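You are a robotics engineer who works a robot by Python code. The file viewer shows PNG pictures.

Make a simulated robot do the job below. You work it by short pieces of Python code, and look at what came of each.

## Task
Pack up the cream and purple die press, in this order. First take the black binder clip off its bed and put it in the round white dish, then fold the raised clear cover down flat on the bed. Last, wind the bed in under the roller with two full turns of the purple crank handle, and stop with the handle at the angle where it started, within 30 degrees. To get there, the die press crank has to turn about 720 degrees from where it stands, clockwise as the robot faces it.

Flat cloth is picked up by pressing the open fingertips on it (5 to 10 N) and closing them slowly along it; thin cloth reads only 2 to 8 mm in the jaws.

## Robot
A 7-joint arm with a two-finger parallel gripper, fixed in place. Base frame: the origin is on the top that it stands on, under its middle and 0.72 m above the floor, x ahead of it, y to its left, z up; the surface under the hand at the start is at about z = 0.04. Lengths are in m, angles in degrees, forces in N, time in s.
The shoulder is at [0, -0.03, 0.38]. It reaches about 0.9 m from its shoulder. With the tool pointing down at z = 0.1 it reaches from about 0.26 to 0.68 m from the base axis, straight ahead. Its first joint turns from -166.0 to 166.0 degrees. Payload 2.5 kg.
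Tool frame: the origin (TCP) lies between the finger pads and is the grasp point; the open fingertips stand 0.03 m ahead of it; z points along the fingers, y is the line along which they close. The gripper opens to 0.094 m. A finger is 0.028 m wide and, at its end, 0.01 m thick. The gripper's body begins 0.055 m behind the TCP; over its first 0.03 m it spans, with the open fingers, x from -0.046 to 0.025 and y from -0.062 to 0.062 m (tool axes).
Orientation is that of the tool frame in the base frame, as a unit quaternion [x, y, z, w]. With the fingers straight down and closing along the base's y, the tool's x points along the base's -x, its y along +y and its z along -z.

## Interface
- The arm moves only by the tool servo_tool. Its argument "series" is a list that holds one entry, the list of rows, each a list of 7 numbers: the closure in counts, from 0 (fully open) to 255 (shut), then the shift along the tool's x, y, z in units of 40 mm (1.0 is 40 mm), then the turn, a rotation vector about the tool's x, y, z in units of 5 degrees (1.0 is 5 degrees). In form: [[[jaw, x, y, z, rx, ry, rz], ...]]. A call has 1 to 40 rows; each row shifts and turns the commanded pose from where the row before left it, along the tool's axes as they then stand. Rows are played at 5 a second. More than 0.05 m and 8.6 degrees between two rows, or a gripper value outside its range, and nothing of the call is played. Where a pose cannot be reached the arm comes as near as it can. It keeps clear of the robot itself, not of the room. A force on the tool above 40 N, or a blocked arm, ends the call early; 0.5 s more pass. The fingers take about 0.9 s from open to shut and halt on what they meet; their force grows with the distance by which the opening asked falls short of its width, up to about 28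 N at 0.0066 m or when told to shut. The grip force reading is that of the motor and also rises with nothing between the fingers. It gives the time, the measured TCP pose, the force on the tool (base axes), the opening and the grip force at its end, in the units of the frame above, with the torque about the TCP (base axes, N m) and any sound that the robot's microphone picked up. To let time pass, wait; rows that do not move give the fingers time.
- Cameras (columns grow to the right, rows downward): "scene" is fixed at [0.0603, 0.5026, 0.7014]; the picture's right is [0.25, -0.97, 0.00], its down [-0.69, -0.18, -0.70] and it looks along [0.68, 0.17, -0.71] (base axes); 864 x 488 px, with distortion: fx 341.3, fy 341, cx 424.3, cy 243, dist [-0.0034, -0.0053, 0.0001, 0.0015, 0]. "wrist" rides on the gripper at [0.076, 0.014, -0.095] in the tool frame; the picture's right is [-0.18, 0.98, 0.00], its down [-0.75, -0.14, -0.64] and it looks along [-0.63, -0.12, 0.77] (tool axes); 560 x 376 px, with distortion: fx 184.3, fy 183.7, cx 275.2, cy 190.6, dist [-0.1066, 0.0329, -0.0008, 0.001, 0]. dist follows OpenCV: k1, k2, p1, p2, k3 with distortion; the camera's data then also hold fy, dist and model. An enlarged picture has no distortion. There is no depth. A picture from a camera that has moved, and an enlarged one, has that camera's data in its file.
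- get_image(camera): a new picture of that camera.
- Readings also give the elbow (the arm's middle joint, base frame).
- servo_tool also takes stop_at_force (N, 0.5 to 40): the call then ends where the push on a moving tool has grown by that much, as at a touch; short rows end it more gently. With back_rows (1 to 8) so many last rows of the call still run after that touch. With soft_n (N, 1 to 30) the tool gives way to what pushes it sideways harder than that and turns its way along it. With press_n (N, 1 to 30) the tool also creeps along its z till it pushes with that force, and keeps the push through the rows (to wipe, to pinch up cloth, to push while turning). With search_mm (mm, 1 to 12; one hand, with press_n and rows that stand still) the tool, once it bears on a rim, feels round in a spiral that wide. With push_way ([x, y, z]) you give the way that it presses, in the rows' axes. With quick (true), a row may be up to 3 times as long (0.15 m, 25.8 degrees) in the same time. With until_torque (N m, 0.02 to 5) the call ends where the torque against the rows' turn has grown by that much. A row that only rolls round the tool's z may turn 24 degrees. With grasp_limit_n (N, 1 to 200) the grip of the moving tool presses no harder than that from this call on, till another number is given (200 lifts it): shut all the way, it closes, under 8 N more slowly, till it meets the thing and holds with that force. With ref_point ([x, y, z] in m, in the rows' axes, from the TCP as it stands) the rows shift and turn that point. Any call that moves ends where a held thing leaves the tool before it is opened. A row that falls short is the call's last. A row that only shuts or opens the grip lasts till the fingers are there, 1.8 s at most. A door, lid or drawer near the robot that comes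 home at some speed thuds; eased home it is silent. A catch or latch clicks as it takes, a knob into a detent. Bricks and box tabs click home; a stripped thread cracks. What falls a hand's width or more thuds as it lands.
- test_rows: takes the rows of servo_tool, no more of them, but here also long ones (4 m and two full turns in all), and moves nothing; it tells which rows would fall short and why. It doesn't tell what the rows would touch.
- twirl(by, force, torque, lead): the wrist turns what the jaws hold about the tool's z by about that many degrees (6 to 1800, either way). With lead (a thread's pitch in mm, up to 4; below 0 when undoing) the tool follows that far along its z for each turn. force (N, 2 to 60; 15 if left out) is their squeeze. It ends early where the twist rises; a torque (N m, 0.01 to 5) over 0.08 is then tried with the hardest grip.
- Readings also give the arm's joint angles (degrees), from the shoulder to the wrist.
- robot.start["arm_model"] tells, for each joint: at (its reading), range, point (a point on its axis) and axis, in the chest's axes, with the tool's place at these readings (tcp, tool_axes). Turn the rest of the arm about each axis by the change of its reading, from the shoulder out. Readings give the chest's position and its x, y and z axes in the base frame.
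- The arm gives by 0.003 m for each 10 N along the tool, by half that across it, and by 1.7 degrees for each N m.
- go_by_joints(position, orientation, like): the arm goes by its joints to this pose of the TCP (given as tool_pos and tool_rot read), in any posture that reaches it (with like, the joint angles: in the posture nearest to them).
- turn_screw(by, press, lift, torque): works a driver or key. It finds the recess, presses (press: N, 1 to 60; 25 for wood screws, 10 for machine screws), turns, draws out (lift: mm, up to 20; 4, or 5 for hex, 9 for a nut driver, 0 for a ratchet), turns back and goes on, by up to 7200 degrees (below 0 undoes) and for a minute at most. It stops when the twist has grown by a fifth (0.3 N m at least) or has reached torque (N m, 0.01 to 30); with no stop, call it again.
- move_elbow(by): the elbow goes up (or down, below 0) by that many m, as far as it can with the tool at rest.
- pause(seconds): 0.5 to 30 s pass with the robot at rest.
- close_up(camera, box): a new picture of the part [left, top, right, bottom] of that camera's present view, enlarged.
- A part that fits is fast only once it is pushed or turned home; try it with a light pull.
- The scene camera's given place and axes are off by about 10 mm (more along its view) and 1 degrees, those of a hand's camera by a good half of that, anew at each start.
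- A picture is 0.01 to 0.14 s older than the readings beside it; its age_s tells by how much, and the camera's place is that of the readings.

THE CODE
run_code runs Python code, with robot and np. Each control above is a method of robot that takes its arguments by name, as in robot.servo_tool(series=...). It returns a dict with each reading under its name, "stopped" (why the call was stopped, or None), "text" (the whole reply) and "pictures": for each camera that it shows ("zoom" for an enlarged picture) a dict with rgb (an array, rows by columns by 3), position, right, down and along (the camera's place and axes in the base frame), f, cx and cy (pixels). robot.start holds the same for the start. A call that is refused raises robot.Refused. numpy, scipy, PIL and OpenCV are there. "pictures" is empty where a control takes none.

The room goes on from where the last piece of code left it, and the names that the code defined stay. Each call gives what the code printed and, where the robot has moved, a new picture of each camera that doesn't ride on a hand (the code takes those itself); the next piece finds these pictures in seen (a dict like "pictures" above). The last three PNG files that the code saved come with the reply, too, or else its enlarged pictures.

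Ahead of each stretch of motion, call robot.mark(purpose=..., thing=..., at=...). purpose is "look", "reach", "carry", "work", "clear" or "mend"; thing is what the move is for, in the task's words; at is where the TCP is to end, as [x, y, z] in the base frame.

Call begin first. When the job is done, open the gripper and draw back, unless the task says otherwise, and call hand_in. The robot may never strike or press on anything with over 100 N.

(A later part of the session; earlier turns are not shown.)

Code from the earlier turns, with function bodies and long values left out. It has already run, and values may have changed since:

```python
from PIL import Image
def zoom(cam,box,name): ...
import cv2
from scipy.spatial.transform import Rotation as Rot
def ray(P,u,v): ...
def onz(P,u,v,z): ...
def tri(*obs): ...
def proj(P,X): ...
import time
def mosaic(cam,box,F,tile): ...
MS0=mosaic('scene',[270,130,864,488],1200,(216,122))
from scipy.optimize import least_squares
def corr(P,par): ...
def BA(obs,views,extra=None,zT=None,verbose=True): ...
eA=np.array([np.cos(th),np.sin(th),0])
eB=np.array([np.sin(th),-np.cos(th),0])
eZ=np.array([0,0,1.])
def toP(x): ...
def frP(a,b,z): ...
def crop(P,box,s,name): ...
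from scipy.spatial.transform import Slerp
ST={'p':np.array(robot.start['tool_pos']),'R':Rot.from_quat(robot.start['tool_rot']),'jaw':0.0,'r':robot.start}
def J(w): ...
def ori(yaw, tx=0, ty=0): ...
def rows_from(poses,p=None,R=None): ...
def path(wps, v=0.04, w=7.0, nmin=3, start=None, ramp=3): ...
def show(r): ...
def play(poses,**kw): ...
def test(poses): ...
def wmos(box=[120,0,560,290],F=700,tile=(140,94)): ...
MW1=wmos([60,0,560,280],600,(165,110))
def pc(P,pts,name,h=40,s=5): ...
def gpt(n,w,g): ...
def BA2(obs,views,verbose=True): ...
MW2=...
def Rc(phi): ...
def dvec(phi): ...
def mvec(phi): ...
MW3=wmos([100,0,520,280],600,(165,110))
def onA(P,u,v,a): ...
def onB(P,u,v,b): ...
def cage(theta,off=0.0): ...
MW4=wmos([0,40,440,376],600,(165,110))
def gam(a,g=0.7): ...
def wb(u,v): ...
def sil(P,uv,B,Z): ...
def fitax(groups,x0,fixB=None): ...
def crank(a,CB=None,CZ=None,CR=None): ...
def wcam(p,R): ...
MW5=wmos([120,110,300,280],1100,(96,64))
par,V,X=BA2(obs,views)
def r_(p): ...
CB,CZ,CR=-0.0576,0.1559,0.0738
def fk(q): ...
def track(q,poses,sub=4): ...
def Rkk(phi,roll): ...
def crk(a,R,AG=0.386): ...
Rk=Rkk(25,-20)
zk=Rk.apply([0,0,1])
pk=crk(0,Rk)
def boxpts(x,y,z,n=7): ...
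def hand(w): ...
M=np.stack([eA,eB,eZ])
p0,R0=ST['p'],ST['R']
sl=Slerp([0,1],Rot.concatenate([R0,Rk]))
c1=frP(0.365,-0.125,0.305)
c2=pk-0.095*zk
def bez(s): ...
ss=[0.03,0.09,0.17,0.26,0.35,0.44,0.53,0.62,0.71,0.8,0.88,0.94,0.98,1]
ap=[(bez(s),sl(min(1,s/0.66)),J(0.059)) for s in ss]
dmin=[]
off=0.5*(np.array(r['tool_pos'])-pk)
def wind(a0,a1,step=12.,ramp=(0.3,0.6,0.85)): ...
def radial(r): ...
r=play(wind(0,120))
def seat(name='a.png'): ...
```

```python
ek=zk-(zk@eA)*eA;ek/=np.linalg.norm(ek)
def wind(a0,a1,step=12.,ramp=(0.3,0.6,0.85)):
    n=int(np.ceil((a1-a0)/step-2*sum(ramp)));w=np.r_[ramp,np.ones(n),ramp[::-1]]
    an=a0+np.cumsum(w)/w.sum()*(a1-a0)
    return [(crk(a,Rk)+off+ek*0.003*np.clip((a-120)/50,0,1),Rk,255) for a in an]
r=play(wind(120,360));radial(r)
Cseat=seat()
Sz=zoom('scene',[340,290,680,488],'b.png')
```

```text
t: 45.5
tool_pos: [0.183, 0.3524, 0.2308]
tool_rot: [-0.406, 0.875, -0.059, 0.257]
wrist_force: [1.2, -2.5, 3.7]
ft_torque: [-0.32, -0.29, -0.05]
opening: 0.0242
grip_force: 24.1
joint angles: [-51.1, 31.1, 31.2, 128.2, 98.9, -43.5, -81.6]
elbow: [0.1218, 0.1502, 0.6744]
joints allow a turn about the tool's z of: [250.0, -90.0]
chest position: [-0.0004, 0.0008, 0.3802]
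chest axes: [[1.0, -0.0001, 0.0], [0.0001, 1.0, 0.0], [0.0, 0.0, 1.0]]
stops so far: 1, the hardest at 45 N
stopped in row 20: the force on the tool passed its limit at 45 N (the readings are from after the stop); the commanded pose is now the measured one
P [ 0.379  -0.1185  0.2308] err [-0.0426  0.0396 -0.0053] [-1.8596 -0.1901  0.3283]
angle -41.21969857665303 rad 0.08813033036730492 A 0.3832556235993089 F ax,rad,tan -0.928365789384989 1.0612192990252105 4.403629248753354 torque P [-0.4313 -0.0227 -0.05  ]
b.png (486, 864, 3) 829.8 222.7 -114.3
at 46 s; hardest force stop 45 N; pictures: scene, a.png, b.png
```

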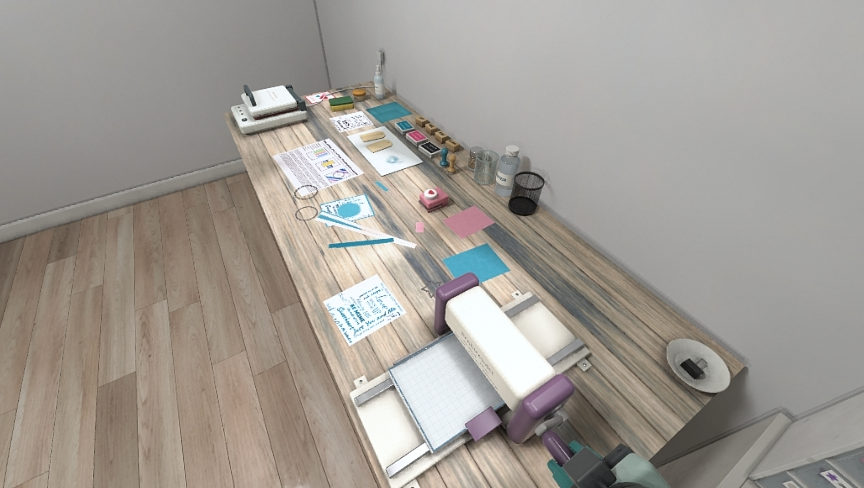

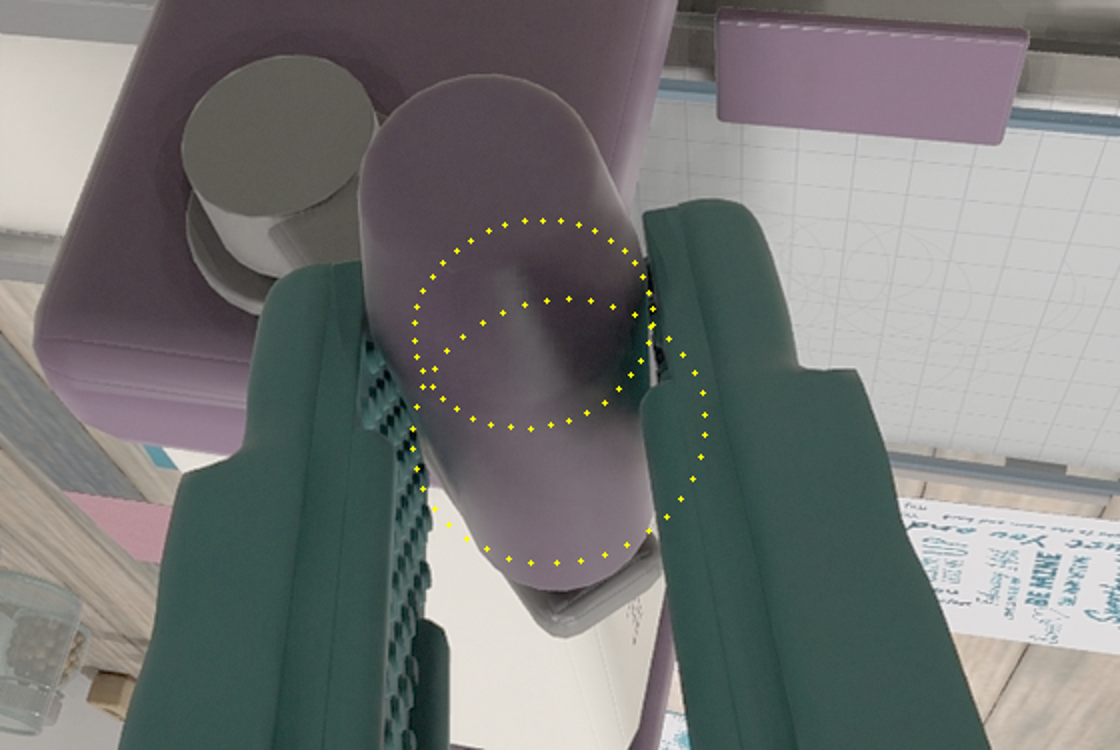

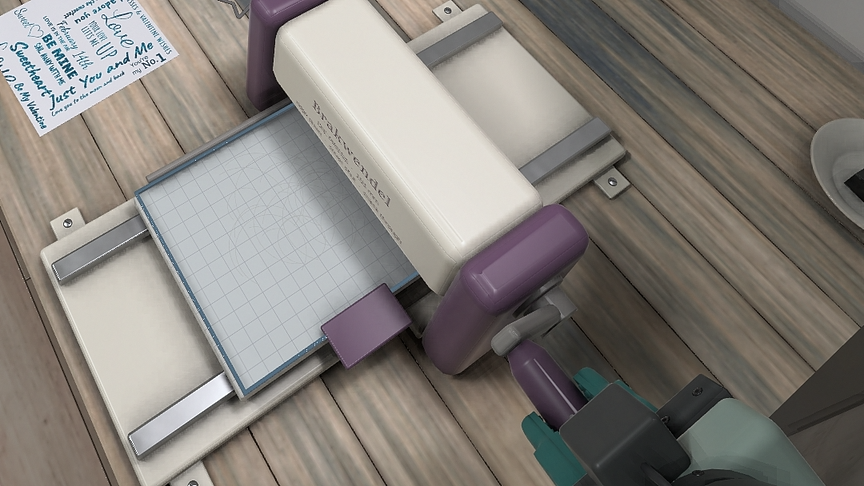

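```python
def hfitw(C,pts,rr=0.0087,A=0.3576):
    def r_(p): return [np.hypot(*(toP(onA(C,*uv,A))[1:]-p))-rr for uv in pts]
    s=least_squares(r_,toP(np.array(ST['r']['tool_pos']))[1:]);return s.x,s.fun
pts=[(u/2,v/2) for u,v in[(360,190),(385,120),(430,85),(485,73),(540,90),(580,125)]]
hc,e_=hfitw(Cseat,pts);print('handle',hc,e_,'angle',np.degrees(np.arctan2(hc[0]-CB,hc[1]-CZ)),'r',np.hypot(hc[0]-CB,hc[1]-CZ))
Rt=Rot.from_quat(ST['r']['tool_rot']);tp=np.array(ST['r']['tool_pos'])
for a_ in(0.375,0.385,0.395): print(Rt.inv().apply(frP(a_,*hc)-tp))
Sz['cam']='scene';Cb=corr(Sz,par)
print('cover rear corners',toP(onz(Cb,135,190,0.078)),toP(onz(Cb,243,398,0.078)),'tab',toP(onz(Cb,386,283,0.079)),toP(onz(Cb,411,322,0.079)),toP(onz(Cb,346,366,0.079)))
print('tab from wrist',toP(onz(Cseat,717/2,10/2,0.079)),toP(onz(Cseat,1029/2,32/2,0.079)))
M6=wmos([230,100,430,240],1000,(100,67));Image.fromarray(gam(M6['rgb'],0.6)).save('a.png')
Sz2=zoom('scene',[455,380,575,455],'b.png')
```

```text
handle [-0.1082  0.2093] [ 0.0001 -0.0001  0.0001  0.0001 -0.0002  0.0002] angle -43.434850596176894 r 0.07352966522873905
[ 0.0137 -0.0031  0.0197]
[ 0.0047 -0.0031  0.0239]
[-0.0044 -0.0032  0.0282]
cover rear corners [ 0.6651 -0.2251  0.078 ] [ 0.507  -0.2281  0.078 ] tab [ 0.5145 -0.1054  0.079 ] [ 0.486  -0.1068  0.079 ] [ 0.4874 -0.1607  0.079 ]
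tab from wrist [ 0.4861 -0.104   0.079 ] [ 0.4862 -0.1595  0.079 ]
b.png (486, 864, 3) 2200.3 -152.5 -884.4
at 46 s; pictures: a.png, b.png
```

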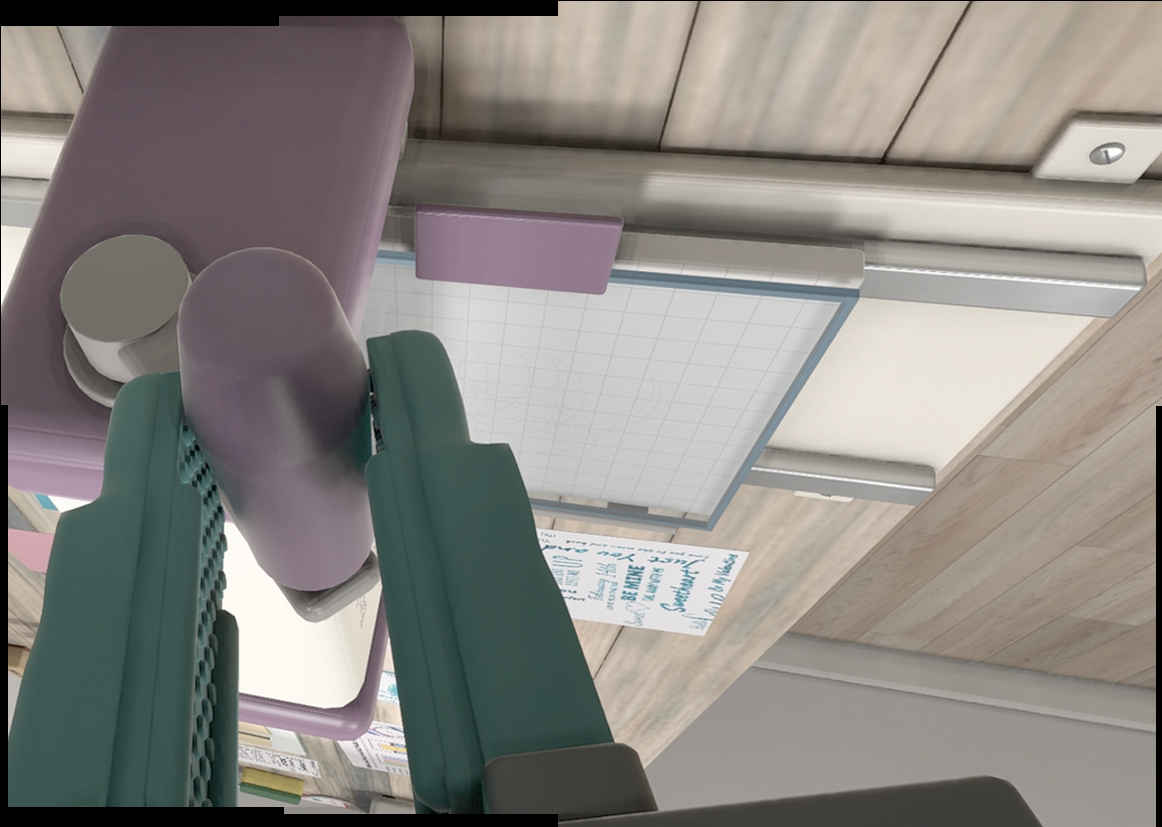

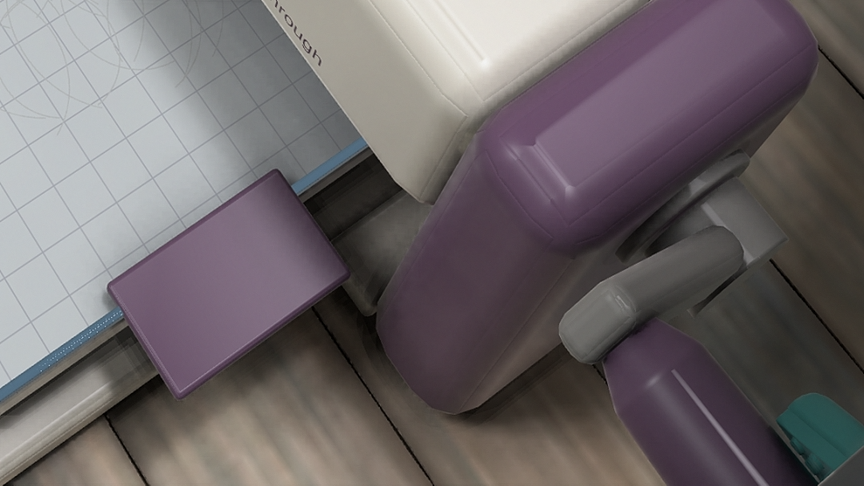

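```python
def sim(pathf,T,mu,G,L,dy=0.,de=0.,a0=0.,s0=0.,backdrive=True,rho=-20.,dt=2e-4):
    # planar model; all parameters may be arrays. pathf(t)-> commanded seat point (b,z)
    mu,G,L,dy,de=np.broadcast_arrays(*[np.atleast_1d(np.array(x,float)) for x in(mu,G,L,dy,de)])
    R=CR;r=0.0122;rh=np.radians(rho);Y=np.array([np.cos(rh),-np.sin(rh)]);E=np.array([-np.sin(rh),-np.cos(rh)])
    n=len(mu);a=np.full(n,np.radians(a0));om=np.zeros(n);k=15e3;kt=30e3
    w=2*r-2*G/k;c=pathf(0);py=c@Y+dy*0;pe=c@E+de;vy=np.zeros(n);ve=np.zeros(n);fR=np.zeros(n);fL=np.zeros(n);out=[]
    for i in range(int(T/dt)):
        t=i*dt
        if i%25==0: c=pathf(t);cy=c@Y+dy*min(1,t/0.2);ce=c@E+de
        hy=R*np.sin(a-rh);he=-R*np.cos(a-rh);hvy=-he*om;hve=hy*om
        NR=np.maximum(0,k*(r+hy-py-w/2)+20*(hvy-vy));NL=np.maximum(0,k*(r-hy+py-w/2)-20*(hvy-vy))
        fR=np.clip(fR+kt*(ve-hve-om*r)*dt,-mu*NR,mu*NR);fL=np.clip(fL+kt*(ve-hve+om*r)*dt,-mu*NL,mu*NL)
        tq=(NL-NR)*(-he)+fR*(hy+r)+fL*(hy-r)-L*R*np.tanh(om/0.05)-0.02*om
        om=om+tq/3e-3*dt;a=a+om*dt
        Fy=NR-NL;Fe=-(fR+fL)
        vy=vy+(Fy+5500*(cy-py)-200*vy)/2*dt;ve=ve+(Fe+3600*(ce-pe)-170*ve)/2*dt;py=py+vy*dt;pe=pe+ve*dt
        dw=((NR+NL)/2-G)/300;w=w+dw*dt
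        if not backdrive: w=np.minimum(w,2*r-2*G/k)
        if i%100==0: out.append([np.full(n,t),np.degrees(a),np.hypot(Fy,Fe),(he-pe)*1000,Fy,Fe,(fR-fL)*-r,w*1000])
    return np.array(out)
def circ(an):
    ts=np.arange(len(an))*0.2
    def f(t):
        a=np.radians(np.interp(t,ts,an));return CR*np.array([np.sin(a),np.cos(a)])
    return f
def angs(a0,a1,step=12.,ramp=(0.3,0.6,0.85)):
    n=int(np.ceil((a1-a0)/step-2*sum(ramp)));w=np.r_[ramp,np.ones(n),ramp[::-1]];return a0+np.cumsum(w)/w.sum()*(a1-a0)
an=np.r_[0,angs(0,120),120,120,angs(120,360)]
mus=[0.7,0.7,1.0,1.0,1.3,1.3];dys=[-0.001,0.001]*3
o=sim(circ(an),0.2*len(an),mus,25,2,dy=dys)
for i in range(0,len(o),10): print('%.1f cmd %.0f'%(o[i,0,0],np.interp(o[i,0,0],np.arange(len(an))*0.2,an)),'a',o[i,1].round(),'F',o[i,2].round(),'slip',o[i,3].round())
print(o[:,2].max(0))
```

```text
0.0 cmd 0 a [-0. -0. -0. -0. -0. -0.] F [0. 0. 0. 0. 0. 0.] slip [0. 0. 0. 0. 0. 0.]
0.2 cmd 3 a [1. 2. 1. 2. 1. 2.] F [5. 7. 5. 7. 5. 7.] slip [-0. -0. -0. -0. -0. -0.]
0.4 cmd 10 a [7. 9. 7. 8. 6. 8.] F [ 8.  8. 11. 10. 12. 12.] slip [0. 1. 0. 1. 0. 1.]
0.6 cmd 20 a [16. 18. 16. 18. 15. 17.] F [ 8.  8. 11. 11. 14. 13.] slip [-0.  1.  1.  2.  1.  2.]
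0.8 cmd 31 a [26. 29. 26. 28. 26. 28.] F [ 8.  8. 10. 11. 13. 13.] slip [-1.  1. -0.  2.  0.  3.]
1.0 cmd 43 a [37. 40. 37. 40. 37. 40.] F [ 9.  9. 11. 11. 13. 13.] slip [-2.  1. -2.  2. -1.  2.]
1.2 cmd 54 a [47. 50. 47. 50. 46. 50.] F [ 9. 10. 11. 12. 13. 14.] slip [-4.  0. -4.  1. -3.  1.]
1.4 cmd 66 a [56. 60. 56. 60. 56. 60.] F [ 7. 10.  9. 12. 12. 14.] slip [-6. -2. -6. -1. -5. -1.]
1.6 cmd 77 a [66. 70. 66. 70. 66. 70.] F [ 9.  7. 11. 10. 12. 12.] slip [-9. -4. -8. -3. -8. -3.]
1.8 cmd 89 a [76. 79. 76. 79. 76. 80.] F [19.  8. 19. 10. 19. 11.] slip [-11.  -6. -10.  -6. -10.  -5.]
2.0 cmd 100 a [87. 90. 87. 90. 87. 90.] F [32. 17. 32. 17. 31. 17.] slip [-13.  -8. -13.  -8. -12.  -7.]
2.2 cmd 110 a [97. 99. 97. 99. 97. 99.] F [44. 26. 43. 26. 43. 25.] slip [-15. -10. -14. -10. -14.  -9.]
2.4 cmd 117 a [105. 107. 105. 107. 105. 107.] F [52. 33. 51. 33. 50. 32.] slip [-16. -12. -16. -11. -15. -11.]
2.6 cmd 120 a [109. 111. 109. 111. 110. 111.] F [56. 37. 55. 36. 54. 35.] slip [-17. -12. -17. -12. -16. -11.]
2.8 cmd 120 a [110. 112. 110. 112. 111. 112.] F [55. 36. 54. 35. 53. 34.] slip [-17. -13. -17. -12. -16. -12.]
3.0 cmd 120 a [110. 112. 111. 112. 111. 112.] F [55. 36. 54. 35. 53. 34.] slip [-17. -13. -17. -12. -16. -12.]
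3.2 cmd 124 a [113. 114. 113. 114. 113. 115.] F [59. 40. 59. 39. 58. 38.] slip [-18. -13. -17. -13. -17. -12.]
3.4 cmd 131 a [123. 122. 120. 121. 120. 121.] F [49. 39. 67. 47. 66. 46.] slip [-14. -12. -18. -14. -18. -13.]
3.6 cmd 140 a [135. 134. 132. 132. 130. 131.] F [40. 32. 61. 48. 76. 57.] slip [-11.  -9. -17. -14. -20. -15.]
3.8 cmd 152 a [149. 147. 148. 146. 146. 145.] F [29. 23. 48. 37. 61. 49.] slip [ -8.  -7. -13. -10. -17. -14.]
4.0 cmd 164 a [161. 160. 161. 159. 161. 159.] F [19. 15. 36. 27. 47. 38.] slip [ -6.  -4. -11.  -8. -14. -11.]
4.2 cmd 176 a [173. 171. 174. 172. 174. 172.] F [11.  9. 26. 19. 36. 28.] slip [ -3.  -2.  -8.  -5. -11.  -8.]
4.4 cmd 187 a [185. 183. 186. 183. 187. 184.] F [ 8.  8. 17. 13. 25. 20.] slip [-2. -1. -6. -3. -9. -6.]
4.6 cmd 199 a [196. 194. 197. 194. 198. 195.] F [ 8.  8. 11. 11. 17. 15.] slip [-1.  0. -4. -1. -7. -3.]
4.8 cmd 211 a [208. 206. 208. 205. 209. 206.] F [ 8.  8. 11. 11. 13. 13.] slip [-1.  1. -2.  0. -5. -1.]
5.0 cmd 222 a [219. 216. 219. 216. 219. 216.] F [ 9.  9. 11. 11. 13. 13.] slip [-1.  2. -2.  2. -3.  1.]
5.2 cmd 234 a [230. 227. 230. 226. 230. 226.] F [10.  9. 12. 11. 14. 13.] slip [-0.  4. -1.  4. -1.  3.]
5.4 cmd 246 a [240. 236. 240. 236. 240. 236.] F [10.  7. 12.  9. 14. 12.] slip [2. 6. 1. 6. 1. 5.]
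5.6 cmd 258 a [250. 247. 250. 246. 250. 246.] F [ 7. 10. 10. 11. 12. 12.] slip [4. 9. 4. 8. 3. 8.]
5.8 cmd 269 a [260. 257. 260. 257. 260. 257.] F [ 9. 20. 10. 20. 11. 20.] slip [ 6. 11.  6. 10.  5. 10.]
6.0 cmd 281 a [271. 268. 271. 268. 271. 268.] F [18. 33. 18. 33. 18. 32.] slip [ 8. 13.  8. 13.  7. 12.]
6.2 cmd 293 a [282. 279. 282. 279. 282. 280.] F [30. 48. 29. 47. 28. 47.] slip [11. 15. 10. 15. 10. 14.]
6.4 cmd 304 a [293. 292. 293. 292. 293. 292.] F [43. 62. 42. 61. 41. 60.] slip [13. 17. 12. 17. 12. 17.]
6.6 cmd 316 a [308. 309. 306. 305. 306. 305.] F [36. 44. 54. 71. 53. 73.] slip [11. 12. 14. 19. 14. 19.]
6.8 cmd 328 a [322. 324. 321. 322. 319. 320.] F [26. 33. 41. 50. 55. 67.] slip [ 8.  9. 12. 14. 15. 18.]
7.0 cmd 340 a [335. 337. 335. 336. 334. 336.] F [18. 23. 31. 38. 42. 52.] slip [ 5.  7.  9. 11. 12. 15.]
7.2 cmd 349 a [346. 348. 346. 348. 346. 348.] F [12. 15. 23. 29. 33. 41.] slip [ 3.  4.  6.  9.  9. 12.]
7.4 cmd 356 a [353. 355. 354. 356. 354. 356.] F [ 9. 10. 18. 23. 27. 35.] slip [ 1.  3.  5.  7.  8. 11.]
7.6 cmd 360 a [357. 359. 358. 360. 358. 361.] F [ 8.  9. 16. 20. 25. 32.] slip [ 1.  2.  4.  6.  7. 10.]
[59.2914 62.9302 71.7841 72.1872 77.6122 77.7841]
at 46 s; pictures: none, as the robot has not moved
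```

```python
def tf(C,r_):
    Rt=Rot.from_quat(C['tr']);Q=dict(C);Q['position']=Rt.inv().apply(C['position']-C['tp'])
    for k in('right','down','along'):Q[k]=Rt.inv().apply(C[k])
    return Q
CT=tf(Cseat,None)
def seatfit(pts,cam,quat,handA):
    Rt=Rot.from_quat(quat);aT=Rt.inv().apply(eA);bT=Rt.inv().apply(eB);zT=Rt.inv().apply(eZ);Q=[]
    for uv in pts:
        o,d=ray(cam,*uv);q=o+d*((0.3576-handA)-o@aT)/(d@aT);Q.append([q@bT,q@zT])
    Q=np.array(Q);s=least_squares(lambda p:np.linalg.norm(Q-p,axis=1)-0.0087,Q.mean(0)+[0,0.005])
    c=aT*(0.3576-handA)+s.x[0]*bT+s.x[1]*zT
    return [c+aT*(x-c[0])/aT[0] for x in(0.0135,0,-0.0135)],np.abs(s.fun).max()
c38=dict(CT);c38.update(f=356.9,cx=259.5,cy=274.0)
print(38,*seatfit([(232,232),(240,212),(264,203),(285,210)],c38,[-0.404,0.874,-0.075,0.259],0.3801))
print(41,*seatfit([(u/2,v/2) for u,v in[(361,300),(380,235),(430,193),(500,175),(560,190),(600,235)]],CT,[-0.403,0.875,-0.07,0.259],0.3796))
print(46,*seatfit(pts,CT,ST['r']['tool_rot'],0.379))
def draw(P,w,box,s,name):
    Q=tf(corr(P,par),None);im=np.array(Image.fromarray(gam(P['rgb'],0.55)).crop(box).resize(((box[2]-box[0])*s,(box[3]-box[1])*s),Image.BICUBIC))
    for sy in(1,-1):
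        for x in(0.0133,-0.0133):
            for z in np.arange(0.03,-0.04,-0.005):
                u,v=proj(Q,[x,sy*(w/2+0.0005),z])[0];cv2.circle(im,(int((u-box[0]+.5)*s),int((v-box[1]+.5)*s)),3 if round(z*200)%2==0 else 2,(255,255,0),-1)
    Image.fromarray(im).save(name)
draw(MW4,0.0224,(800,390,1200,760),3,'a.png');draw(MW1,0.0599,(540,520,1120,900),2,'b.png')
Image.fromarray(gam(MS0['rgb'],0.6)).crop((1650,600,2020,850)).resize((1480,1000),Image.BICUBIC).save('c.png')
```

```text
38 [array([ 0.0135, -0.0031,  0.0051]), array([ 0.    , -0.0031,  0.0113]), array([-0.0135, -0.0031,  0.0175])] 0.0004479370554286953
41 [array([ 0.0135, -0.0029,  0.0085]), array([ 0.    , -0.0029,  0.0148]), array([-0.0135, -0.0029,  0.021 ])] 0.0004955092732705415
46 [array([ 0.0135, -0.0031,  0.0198]), array([ 0.    , -0.0032,  0.0261]), array([-0.0135, -0.0033,  0.0325])] 0.00022581905693053184
at 46 s; pictures: a.png, b.png, c.png
```

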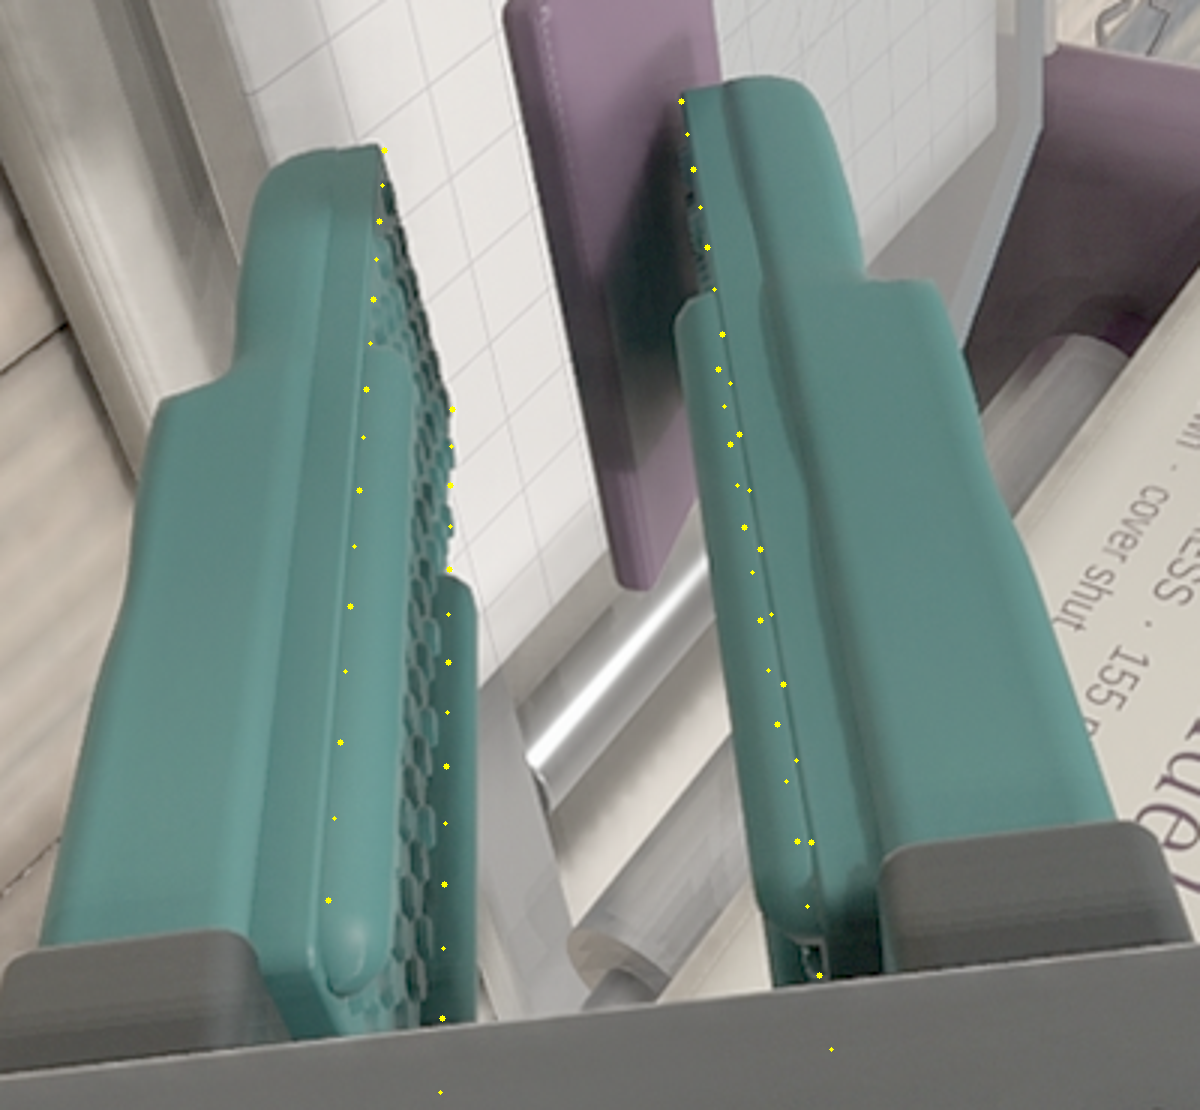

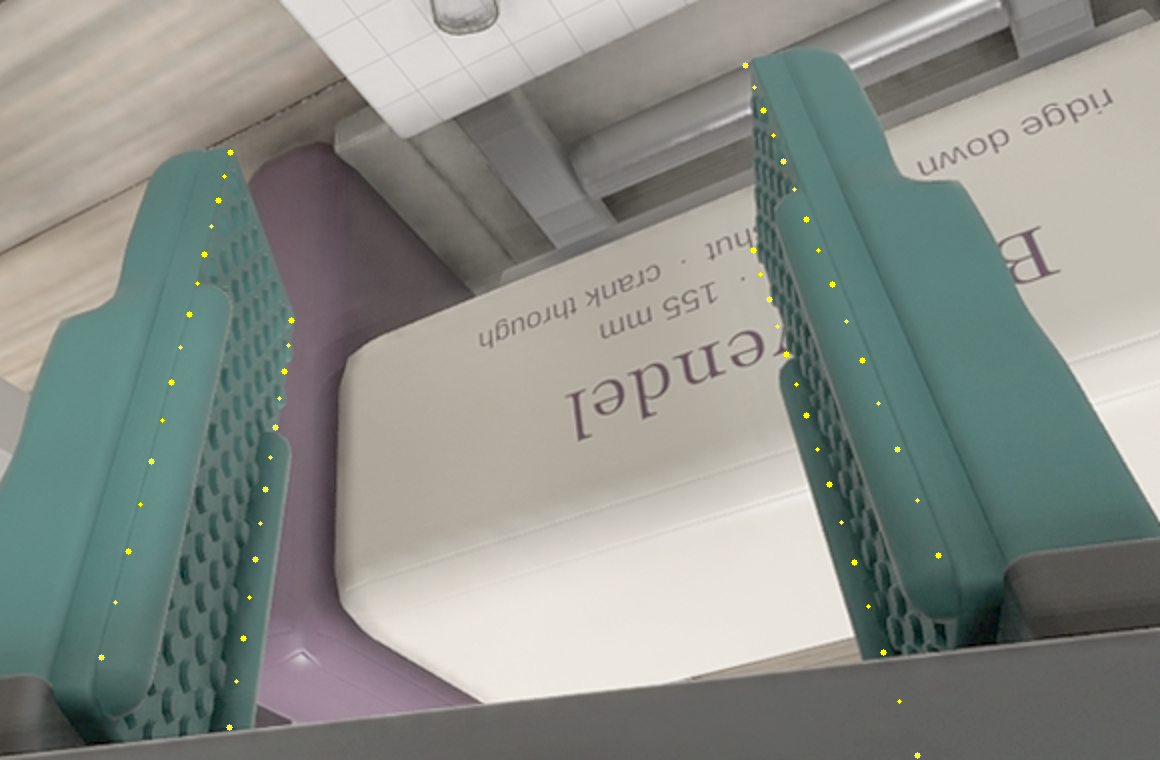

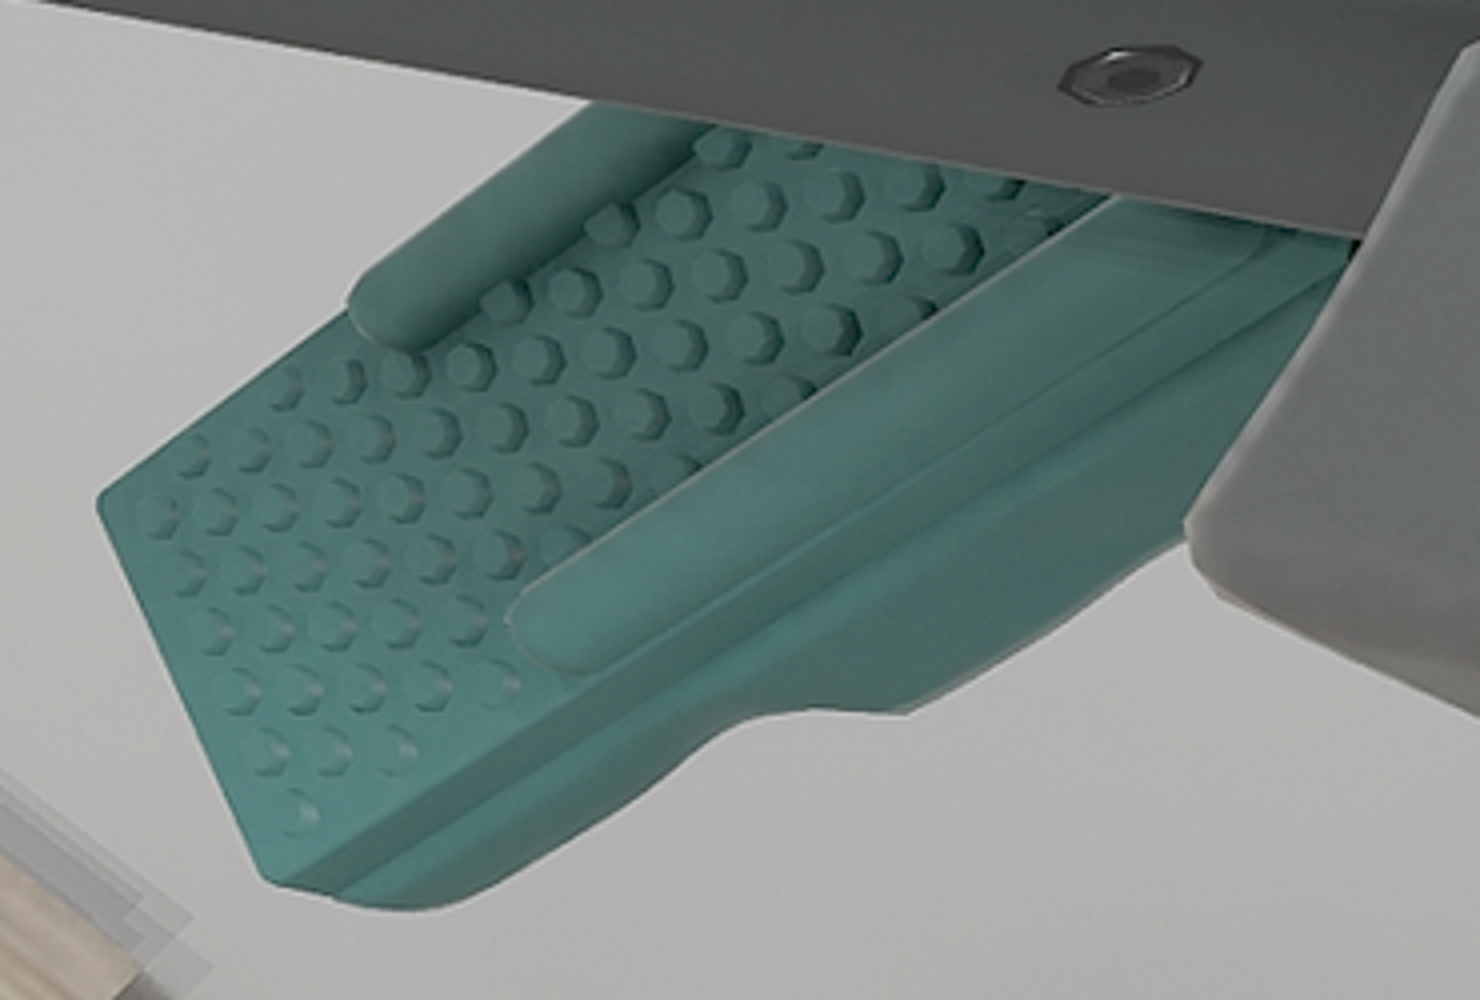

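```python
offs=[Rot.from_quat(P['tr']).inv().apply(P['position']-P['tp']) for P in(MW1,MW2,MW3,MW4,MW5)];print(np.array(offs));camoff=np.mean(offs,0)
cT=np.array([Rot.from_quat(MW5['tr']).inv().apply(MW5[k]) for k in('right','down','along')])
def nowpose():
    P=robot.get_image(camera='wrist')['pictures']['wrist'];R,_=Rot.align_vectors(np.array([P[k] for k in('right','down','along')]),cT)
    return P['position']-R.apply(camoff),R
pn,Rn=nowpose();print('now',toP(pn),'read',toP(ST['p']),np.degrees((Rk.inv()*Rn).as_rotvec()))
hW=frP(0.386,*hc);print('handle in tool',Rn.inv().apply(hW-pn))
def sim(pathf,T,mu,G,L,dy=0.,de=0.,a0=0.,rho=-20.,dt=2e-4,sr=-0.0005,fdamp=300):
    mu,G,L,dy,de=np.broadcast_arrays(*[np.atleast_1d(np.array(x,float)) for x in(mu,G,L,dy,de)])
    R=CR;r=0.0122;rh=np.radians(rho);Y=np.array([np.cos(rh),-np.sin(rh)]);E=np.array([-np.sin(rh),-np.cos(rh)]);H=0.0022;rr=r+H
    n=len(mu);a=np.full(n,np.radians(a0));om=np.zeros(n);k=15e3;kt=30e3
    w=2*r-2*G/k;c=pathf(0);py=c@Y+dy*0;pe=c@E+de*0;vy=np.zeros(n);ve=np.zeros(n);f=np.zeros((2,2,n));out=[]
    for i in range(int(T/dt)):
        t=i*dt
        if i%25==0: c=pathf(t);g=min(1,t/0.3);cy=c@Y+dy*g;ce=c@E+de*g
        hy=R*np.sin(a-rh);he=-R*np.cos(a-rh);hvy=-he*om;hve=hy*om
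        Fy=0;Fe=0;tq=0;Nw=0;tp_=0
        for si,sg in enumerate((1,-1)):
            gap=w/2-sg*(hy-py);ds=np.maximum(he-pe-sr,0)
            for ci in(0,1):
                if ci==0: pen=r-gap;ny=-sg;ne=0.
                else: d=np.hypot(gap,ds);pen=rr-d;ny=-sg*gap/d;ne=ds/d
                N=np.maximum(0,k*pen-20*((hvy-vy)*ny+(hve-ve)*ne)*(pen>0));ty,te=-ne,ny   # tangent
                cy_,ce_=hy-r*ny,he-r*ne
                vt=(vy+ce_*om)*ty+(ve-cy_*om)*te
                f[si,ci]=np.clip(f[si,ci]+kt*vt*dt,-mu*N,mu*N)
                fy=N*ny+f[si,ci]*ty;fe=N*ne+f[si,ci]*te
                Fy=Fy-fy;Fe=Fe-fe;tq=tq-ce_*fy+cy_*fe;Nw=Nw-sg*fy
        om=om+(tq-L*R*np.tanh(om/0.05)-0.02*om)/3e-3*dt;a=a+om*dt
        vy=vy+(Fy+5500*(cy-py)-200*vy)/2*dt;ve=ve+(Fe+3600*(ce-pe)-170*ve)/2*dt;py=py+vy*dt;pe=pe+ve*dt
        w=w+(Nw/2-G)/fdamp*dt
        if i%100==0: out.append([np.full(n,t),np.degrees(a),np.hypot(Fy,Fe),(he-pe)*1000,Fy,Fe,w*1000])
    return np.array(out)
E2=np.array([np.sin(np.radians(20)),-np.cos(np.radians(20))]);Y2=np.array([np.cos(np.radians(20)),np.sin(np.radians(20))])
def pf(an,sfun,yfun=lambda a:0):
    ts=np.arange(len(an))*0.2
    def f(t):
        A=np.interp(t,ts,an);a=np.radians(A);return CR*np.array([np.sin(a),np.cos(a)])-sfun(A)*E2+yfun(A)*Y2
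    return f
an=np.r_[0,angs(0,120),120,120,angs(120,360)]
o=sim(pf(an,lambda a:np.interp(a,[0,10,120,170],[0.005,0.0015,0.0015,-0.0015])),0.2*len(an),mus,25,2,dy=dys,sr=-0.0015)
for i in range(0,len(o),20): print('%.1f cmd %.0f'%(o[i,0,0],np.interp(o[i,0,0],np.arange(len(an))*0.2,an)),'a',o[i,1].round(),'F',o[i,2].round(),'slip',o[i,3].round(),'w',o[i,6].round())
```

```text
[[ 0.0775  0.0154 -0.0941]
 [ 0.0759  0.0135 -0.0943]
 [ 0.0763  0.0136 -0.0957]
 [ 0.0774  0.015  -0.0942]
 [ 0.0758  0.0142 -0.0951]]
now [ 0.3792 -0.1168  0.2315] read [ 0.379  -0.1185  0.2308] [-2.0406 -0.3173  0.3768]
handle in tool [ 0.004  -0.0014  0.0245]
0.0 cmd 0 a [0. 0. 0. 0. 0. 0.] F [32. 32. 32. 32. 32. 32.] slip [5. 5. 5. 5. 5. 5.] w [21. 21. 21. 21. 21. 21.]
0.4 cmd 10 a [ 8. 10.  8.  9.  7.  9.] F [19. 17. 20. 17. 20. 18.] slip [6. 7. 6. 7. 6. 6.] w [22. 22. 22. 22. 23. 22.]
0.8 cmd 31 a [29. 31. 29. 30. 28. 30.] F [17. 13. 19. 15. 22. 18.] slip [6. 7. 7. 7. 7. 8.] w [22. 22. 22. 22. 22. 21.]
1.2 cmd 54 a [53. 54. 53. 54. 52. 53.] F [14.  9. 16. 11. 18. 14.] slip [7. 8. 7. 8. 7. 8.] w [22. 21. 22. 21. 22. 21.]
1.6 cmd 77 a [77. 77. 77. 77. 76. 76.] F [ 9. 12. 11. 13. 14. 16.] slip [7. 8. 7. 8. 7. 8.] w [22. 21. 22. 21. 22. 21.]
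2.0 cmd 100 a [100.  99. 100.  99.  99.  98.] F [11. 17. 13. 17. 16. 20.] slip [8. 8. 8. 8. 8. 8.] w [21. 21. 21. 21. 21. 21.]
2.4 cmd 117 a [117. 116. 116. 115. 116. 115.] F [15. 19. 18. 23. 18. 23.] slip [7. 7. 7. 7. 7. 8.] w [22. 22. 22. 21. 21. 21.]
2.8 cmd 120 a [122. 120. 121. 120. 121. 120.] F [16. 20. 17. 21. 19. 23.] slip [7. 7. 7. 7. 7. 8.] w [22. 22. 22. 21. 21. 21.]
3.2 cmd 124 a [124. 123. 124. 122. 123. 122.] F [16. 20. 18. 22. 20. 23.] slip [7. 7. 7. 7. 7. 7.] w [22. 22. 22. 22. 22. 21.]
3.6 cmd 140 a [139. 138. 139. 138. 139. 137.] F [20. 21. 22. 24. 24. 26.] slip [6. 6. 7. 7. 7. 7.] w [22. 22. 22. 22. 22. 22.]
4.0 cmd 164 a [161. 160. 161. 159. 161. 159.] F [22. 22. 25. 25. 28. 28.] slip [5. 5. 5. 5. 6. 6.] w [23. 23. 23. 23. 22. 22.]
4.4 cmd 187 a [184. 182. 183. 181. 183. 181.] F [21. 22. 25. 24. 29. 27.] slip [3. 4. 4. 5. 5. 5.] w [24. 23. 24. 23. 23. 23.]
4.8 cmd 211 a [205. 203. 205. 203. 204. 202.] F [24. 21. 26. 23. 29. 25.] slip [4. 6. 4. 6. 5. 6.] w [24. 23. 23. 23. 23. 23.]
5.2 cmd 234 a [225. 224. 225. 223. 224. 223.] F [21. 14. 22. 16. 24. 17.] slip [7. 7. 7. 7. 7. 7.] w [22. 22. 22. 22. 22. 22.]
5.6 cmd 258 a [245. 243. 244. 243. 244. 243.] F [ 7.  9. 10. 11. 12. 12.] slip [10. 11. 10. 11.  9. 11.] w [21. 21. 21. 21. 21. 21.]
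6.0 cmd 281 a [265. 264. 265. 264. 265. 264.] F [29. 39. 29. 39. 29. 40.] slip [14. 16. 14. 16. 14. 16.] w [21. 21. 21. 21. 21. 21.]
6.4 cmd 304 a [288. 288. 288. 288. 288. 288.] F [63. 69. 63. 69. 63. 69.] slip [18. 20. 18. 20. 19. 20.] w [21. 23. 21. 23. 21. 24.]
6.8 cmd 328 a [322. 323. 321. 324. 314. 312.] F [35. 35. 40. 23. 75. 92.] slip [ 8.  7. 10.  5. 22. 24.] w [21. 21. 21. 23. 25. 30.]
7.2 cmd 349 a [345. 347. 345. 347. 344. 346.] F [29. 28. 34. 32. 37. 34.] slip [6. 6. 7. 7. 8. 7.] w [22. 22. 21. 21. 21. 21.]
7.6 cmd 360 a [358. 360. 358. 359. 357. 359.] F [26. 25. 31. 29. 35. 33.] slip [5. 6. 7. 7. 7. 7.] w [23. 23. 22. 22. 21. 21.]
at 46 s; pictures: none, as the robot has not moved
```

```python
import inspect,itertools
def sim2(AN,SS,YY,mu,G,L,dy,de,a0,rho=-20.,dt=1e-4,sr=-0.0025,fdamp=600,k=45e3,kt=45e3):
    # AN: rows of angles; SS,YY: rows x n arrays of seat and side offsets
    R=CR;r=0.0122;rh=np.radians(rho);H=0.0022;rr=r+H;n=len(mu)
    CY=R*np.sin(np.radians(AN)-rh)[:,None]+YY+dy;CE=-R*np.cos(np.radians(AN)-rh)[:,None]-SS+de
    a=np.full(n,np.radians(a0));om=np.zeros(n);w=2*r-2*G/k+np.zeros(n)
    py=CY[0]-dy;pe=CE[0]-de;cy=py.copy();ce=pe.copy();vy=np.zeros(n);ve=np.zeros(n);f=np.zeros((2,2,n));out=[]
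    for i in range(int((len(AN)-1)*0.2/dt)):
        t=i*dt
        if i%50==0:
            j=int(t/0.2);u=t/0.2-j;al=50*dt/0.08
            cy=cy+al*(CY[j]*(1-u)+CY[j+1]*u-cy);ce=ce+al*(CE[j]*(1-u)+CE[j+1]*u-ce)
        hy=R*np.sin(a-rh);he=-R*np.cos(a-rh);hvy=-he*om;hve=hy*om
        Fy=0;Fe=0;tq=0;Nw=0
        for si,sg in enumerate((1,-1)):
            gap=w/2-sg*(hy-py);ds=np.maximum(he-pe-sr,0)
            for ci in(0,1):
                if ci==0: pen=r-gap;ny=-sg;ne=0.
                else: d=np.hypot(gap,ds);pen=rr-d;ny=-sg*gap/d;ne=ds/d
                N=np.maximum(0,k*pen-20*((hvy-vy)*ny+(hve-ve)*ne)*(pen>0));ty,te=-ne,ny
                cy_,ce_=hy-r*ny,he-r*ne
                vt=(vy+ce_*om)*ty+(ve-cy_*om)*te
                ff=np.minimum(np.maximum(f[si,ci]+kt*vt*dt,-mu*N),mu*N);f[si,ci]=ff
                fy=N*ny+ff*ty;fe=N*ne+ff*te
                Fy=Fy-fy;Fe=Fe-fe;tq=tq-ce_*fy+cy_*fe;Nw=Nw-sg*fy
        om=om+(tq-L*R*np.tanh(om/0.05)-0.02*om)/3e-3*dt;a=a+om*dt
        vy=vy+(Fy+5500*(cy-py)-200*vy)/2*dt;ve=ve+(Fe+3600*(ce-pe)-170*ve)/2*dt;py=py+vy*dt;pe=pe+ve*dt
        w=w+(Nw/2-G)/fdamp*dt
        if i%200==0: out.append([np.full(n,t),np.degrees(a),np.hypot(Fy,Fe),(he-pe)*1000,Fy,Fe,w*1000])
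    return np.array(out)
AN=np.r_[170,angs(170,360),360]
des=[(a1,a2,S,b,G_) for a1 in(235,250,265) for a2 in(305,320) for S in(0.0,0.006,0.009,0.012,0.015) for b in(0,0.002) for G_ in(10,15)]
unc=list(itertools.product((0.8,1.2),(1.5,4),(-0.0013,0,0.0013)))
rows=[d+u for d in des for u in unc];Pm=np.array(rows).T
SS=np.stack([0.006+np.interp(AN,[p[0],p[1],p[1]+10,365],[0,p[2],p[2],p[2]*0.6]) for p in rows],1)
YY=np.stack([-p[3]*np.interp(AN,[215,240,275,295],[0,1,1,0]) for p in rows],1)
t0=time.time();o=sim2(AN,SS,YY,Pm[5],Pm[4],Pm[6],Pm[7],0*Pm[7],170);print(time.time()-t0)
Fm=o[:,2].max(0).reshape(len(des),-1);Sm=o[:,3].max(0).reshape(len(des),-1)
for i in np.argsort(Fm.max(1))[:24]: print(des[i],'F',Fm[i].round(),'smax',Sm[i].min().round(),Sm[i].max().round())
for i,d in enumerate(des):
    if d[:3]==(250,305,0.0): print(d,Fm[i].round(),Sm[i].max().round())
```

```text
30.128467082977295
(265, 320, 0.015, 0.002, 10) F [23. 12. 27. 21. 12. 29. 31. 19. 25. 25. 15. 27.] smax 18.0 26.0
(250, 320, 0.015, 0.002, 10) F [26. 20. 24. 27. 12. 27. 31. 31. 23. 33. 20. 27.] smax 18.0 26.0
(265, 305, 0.015, 0.002, 15) F [24. 11. 22. 21. 15. 25. 33. 15. 27. 22. 21. 32.] smax 18.0 27.0
(265, 320, 0.015, 0.002, 15) F [23. 11. 30. 21. 14. 33. 25. 14. 28. 22. 20. 31.] smax 19.0 27.0
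(265, 305, 0.015, 0.002, 10) F [24. 16. 20. 23. 13. 23. 34. 30. 22. 31. 16. 28.] smax 18.0 26.0
(250, 320, 0.012, 0.002, 10) F [25. 18. 29. 26. 16. 33. 32. 24. 30. 29. 16. 34.] smax 17.0 25.0
(265, 320, 0.012, 0.002, 10) F [22. 12. 31. 21. 17. 34. 29. 14. 30. 24. 18. 34.] smax 17.0 25.0
(250, 305, 0.015, 0.002, 10) F [25. 22. 17. 28. 13. 23. 34. 34. 22. 34. 30. 28.] smax 19.0 26.0
(265, 305, 0.012, 0.002, 10) F [23. 12. 25. 22. 16. 29. 31. 23. 29. 26. 19. 35.] smax 16.0 25.0
(235, 320, 0.012, 0.002, 10) F [25. 23. 29. 26. 16. 33. 33. 30. 31. 31. 22. 35.] smax 17.0 25.0
(250, 305, 0.012, 0.002, 10) F [26. 21. 24. 27. 16. 29. 33. 31. 29. 33. 22. 35.] smax 16.0 25.0
(265, 320, 0.015, 0, 10) F [ 8. 25. 33. 15. 27. 34. 12. 25. 33. 18. 28. 35.] smax 22.0 29.0
(250, 320, 0.015, 0, 10) F [ 8. 23. 32. 15. 27. 33. 12. 24. 33. 18. 28. 35.] smax 22.0 29.0
(235, 320, 0.015, 0.002, 10) F [26. 26. 23. 27. 12. 27. 35. 33. 24. 31. 29. 28.] smax 18.0 26.0
(235, 320, 0.015, 0, 10) F [ 9. 22. 31. 15. 26. 33. 13. 24. 33. 19. 28. 36.] smax 22.0 29.0
(235, 305, 0.012, 0.002, 10) F [25. 25. 24. 27. 16. 30. 33. 30. 30. 33. 27. 36.] smax 16.0 25.0
(250, 305, 0.015, 0, 10) F [ 9. 17. 26. 15. 22. 29. 14. 23. 32. 20. 29. 36.] smax 21.0 29.0
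(265, 305, 0.015, 0, 10) F [ 9. 19. 28. 15. 22. 29. 14. 23. 32. 20. 29. 36.] smax 21.0 29.0
(250, 320, 0.015, 0.002, 15) F [28. 11. 26. 23. 14. 31. 36. 23. 27. 30. 20. 30.] smax 19.0 27.0
(235, 305, 0.015, 0, 10) F [10. 17. 26. 15. 22. 30. 14. 24. 32. 21. 29. 37.] smax 22.0 29.0
(235, 320, 0.015, 0.002, 15) F [30. 22. 26. 30. 16. 30. 38. 29. 27. 35. 20. 31.] smax 19.0 27.0
(250, 320, 0.012, 0.002, 15) F [27. 12. 33. 23. 20. 38. 30. 15. 34. 25. 24. 39.] smax 18.0 26.0
(250, 305, 0.012, 0.002, 15) F [28. 12. 27. 23. 19. 32. 37. 24. 33. 30. 26. 39.] smax 17.0 26.0
(265, 305, 0.012, 0.002, 15) F [23. 12. 27. 21. 19. 32. 26. 18. 34. 22. 26. 39.] smax 17.0 26.0
(250, 305, 0.0, 0, 10) [36. 51. 60. 45. 56. 63. 46. 62. 72. 52. 66. 75.] 27.0
(250, 305, 0.0, 0, 15) [42. 57. 65. 49. 61. 68. 52. 67. 76. 59. 71. 78.] 27.0
(250, 305, 0.0, 0.002, 10) [22. 29. 51. 30. 41. 56. 29. 36. 61. 37. 45. 65.] 24.0
(250, 305, 0.0, 0.002, 15) [27. 36. 57. 35. 46. 62. 36. 45. 66. 42. 54. 70.] 24.0
at 46 s; pictures: none, as the robot has not moved
```

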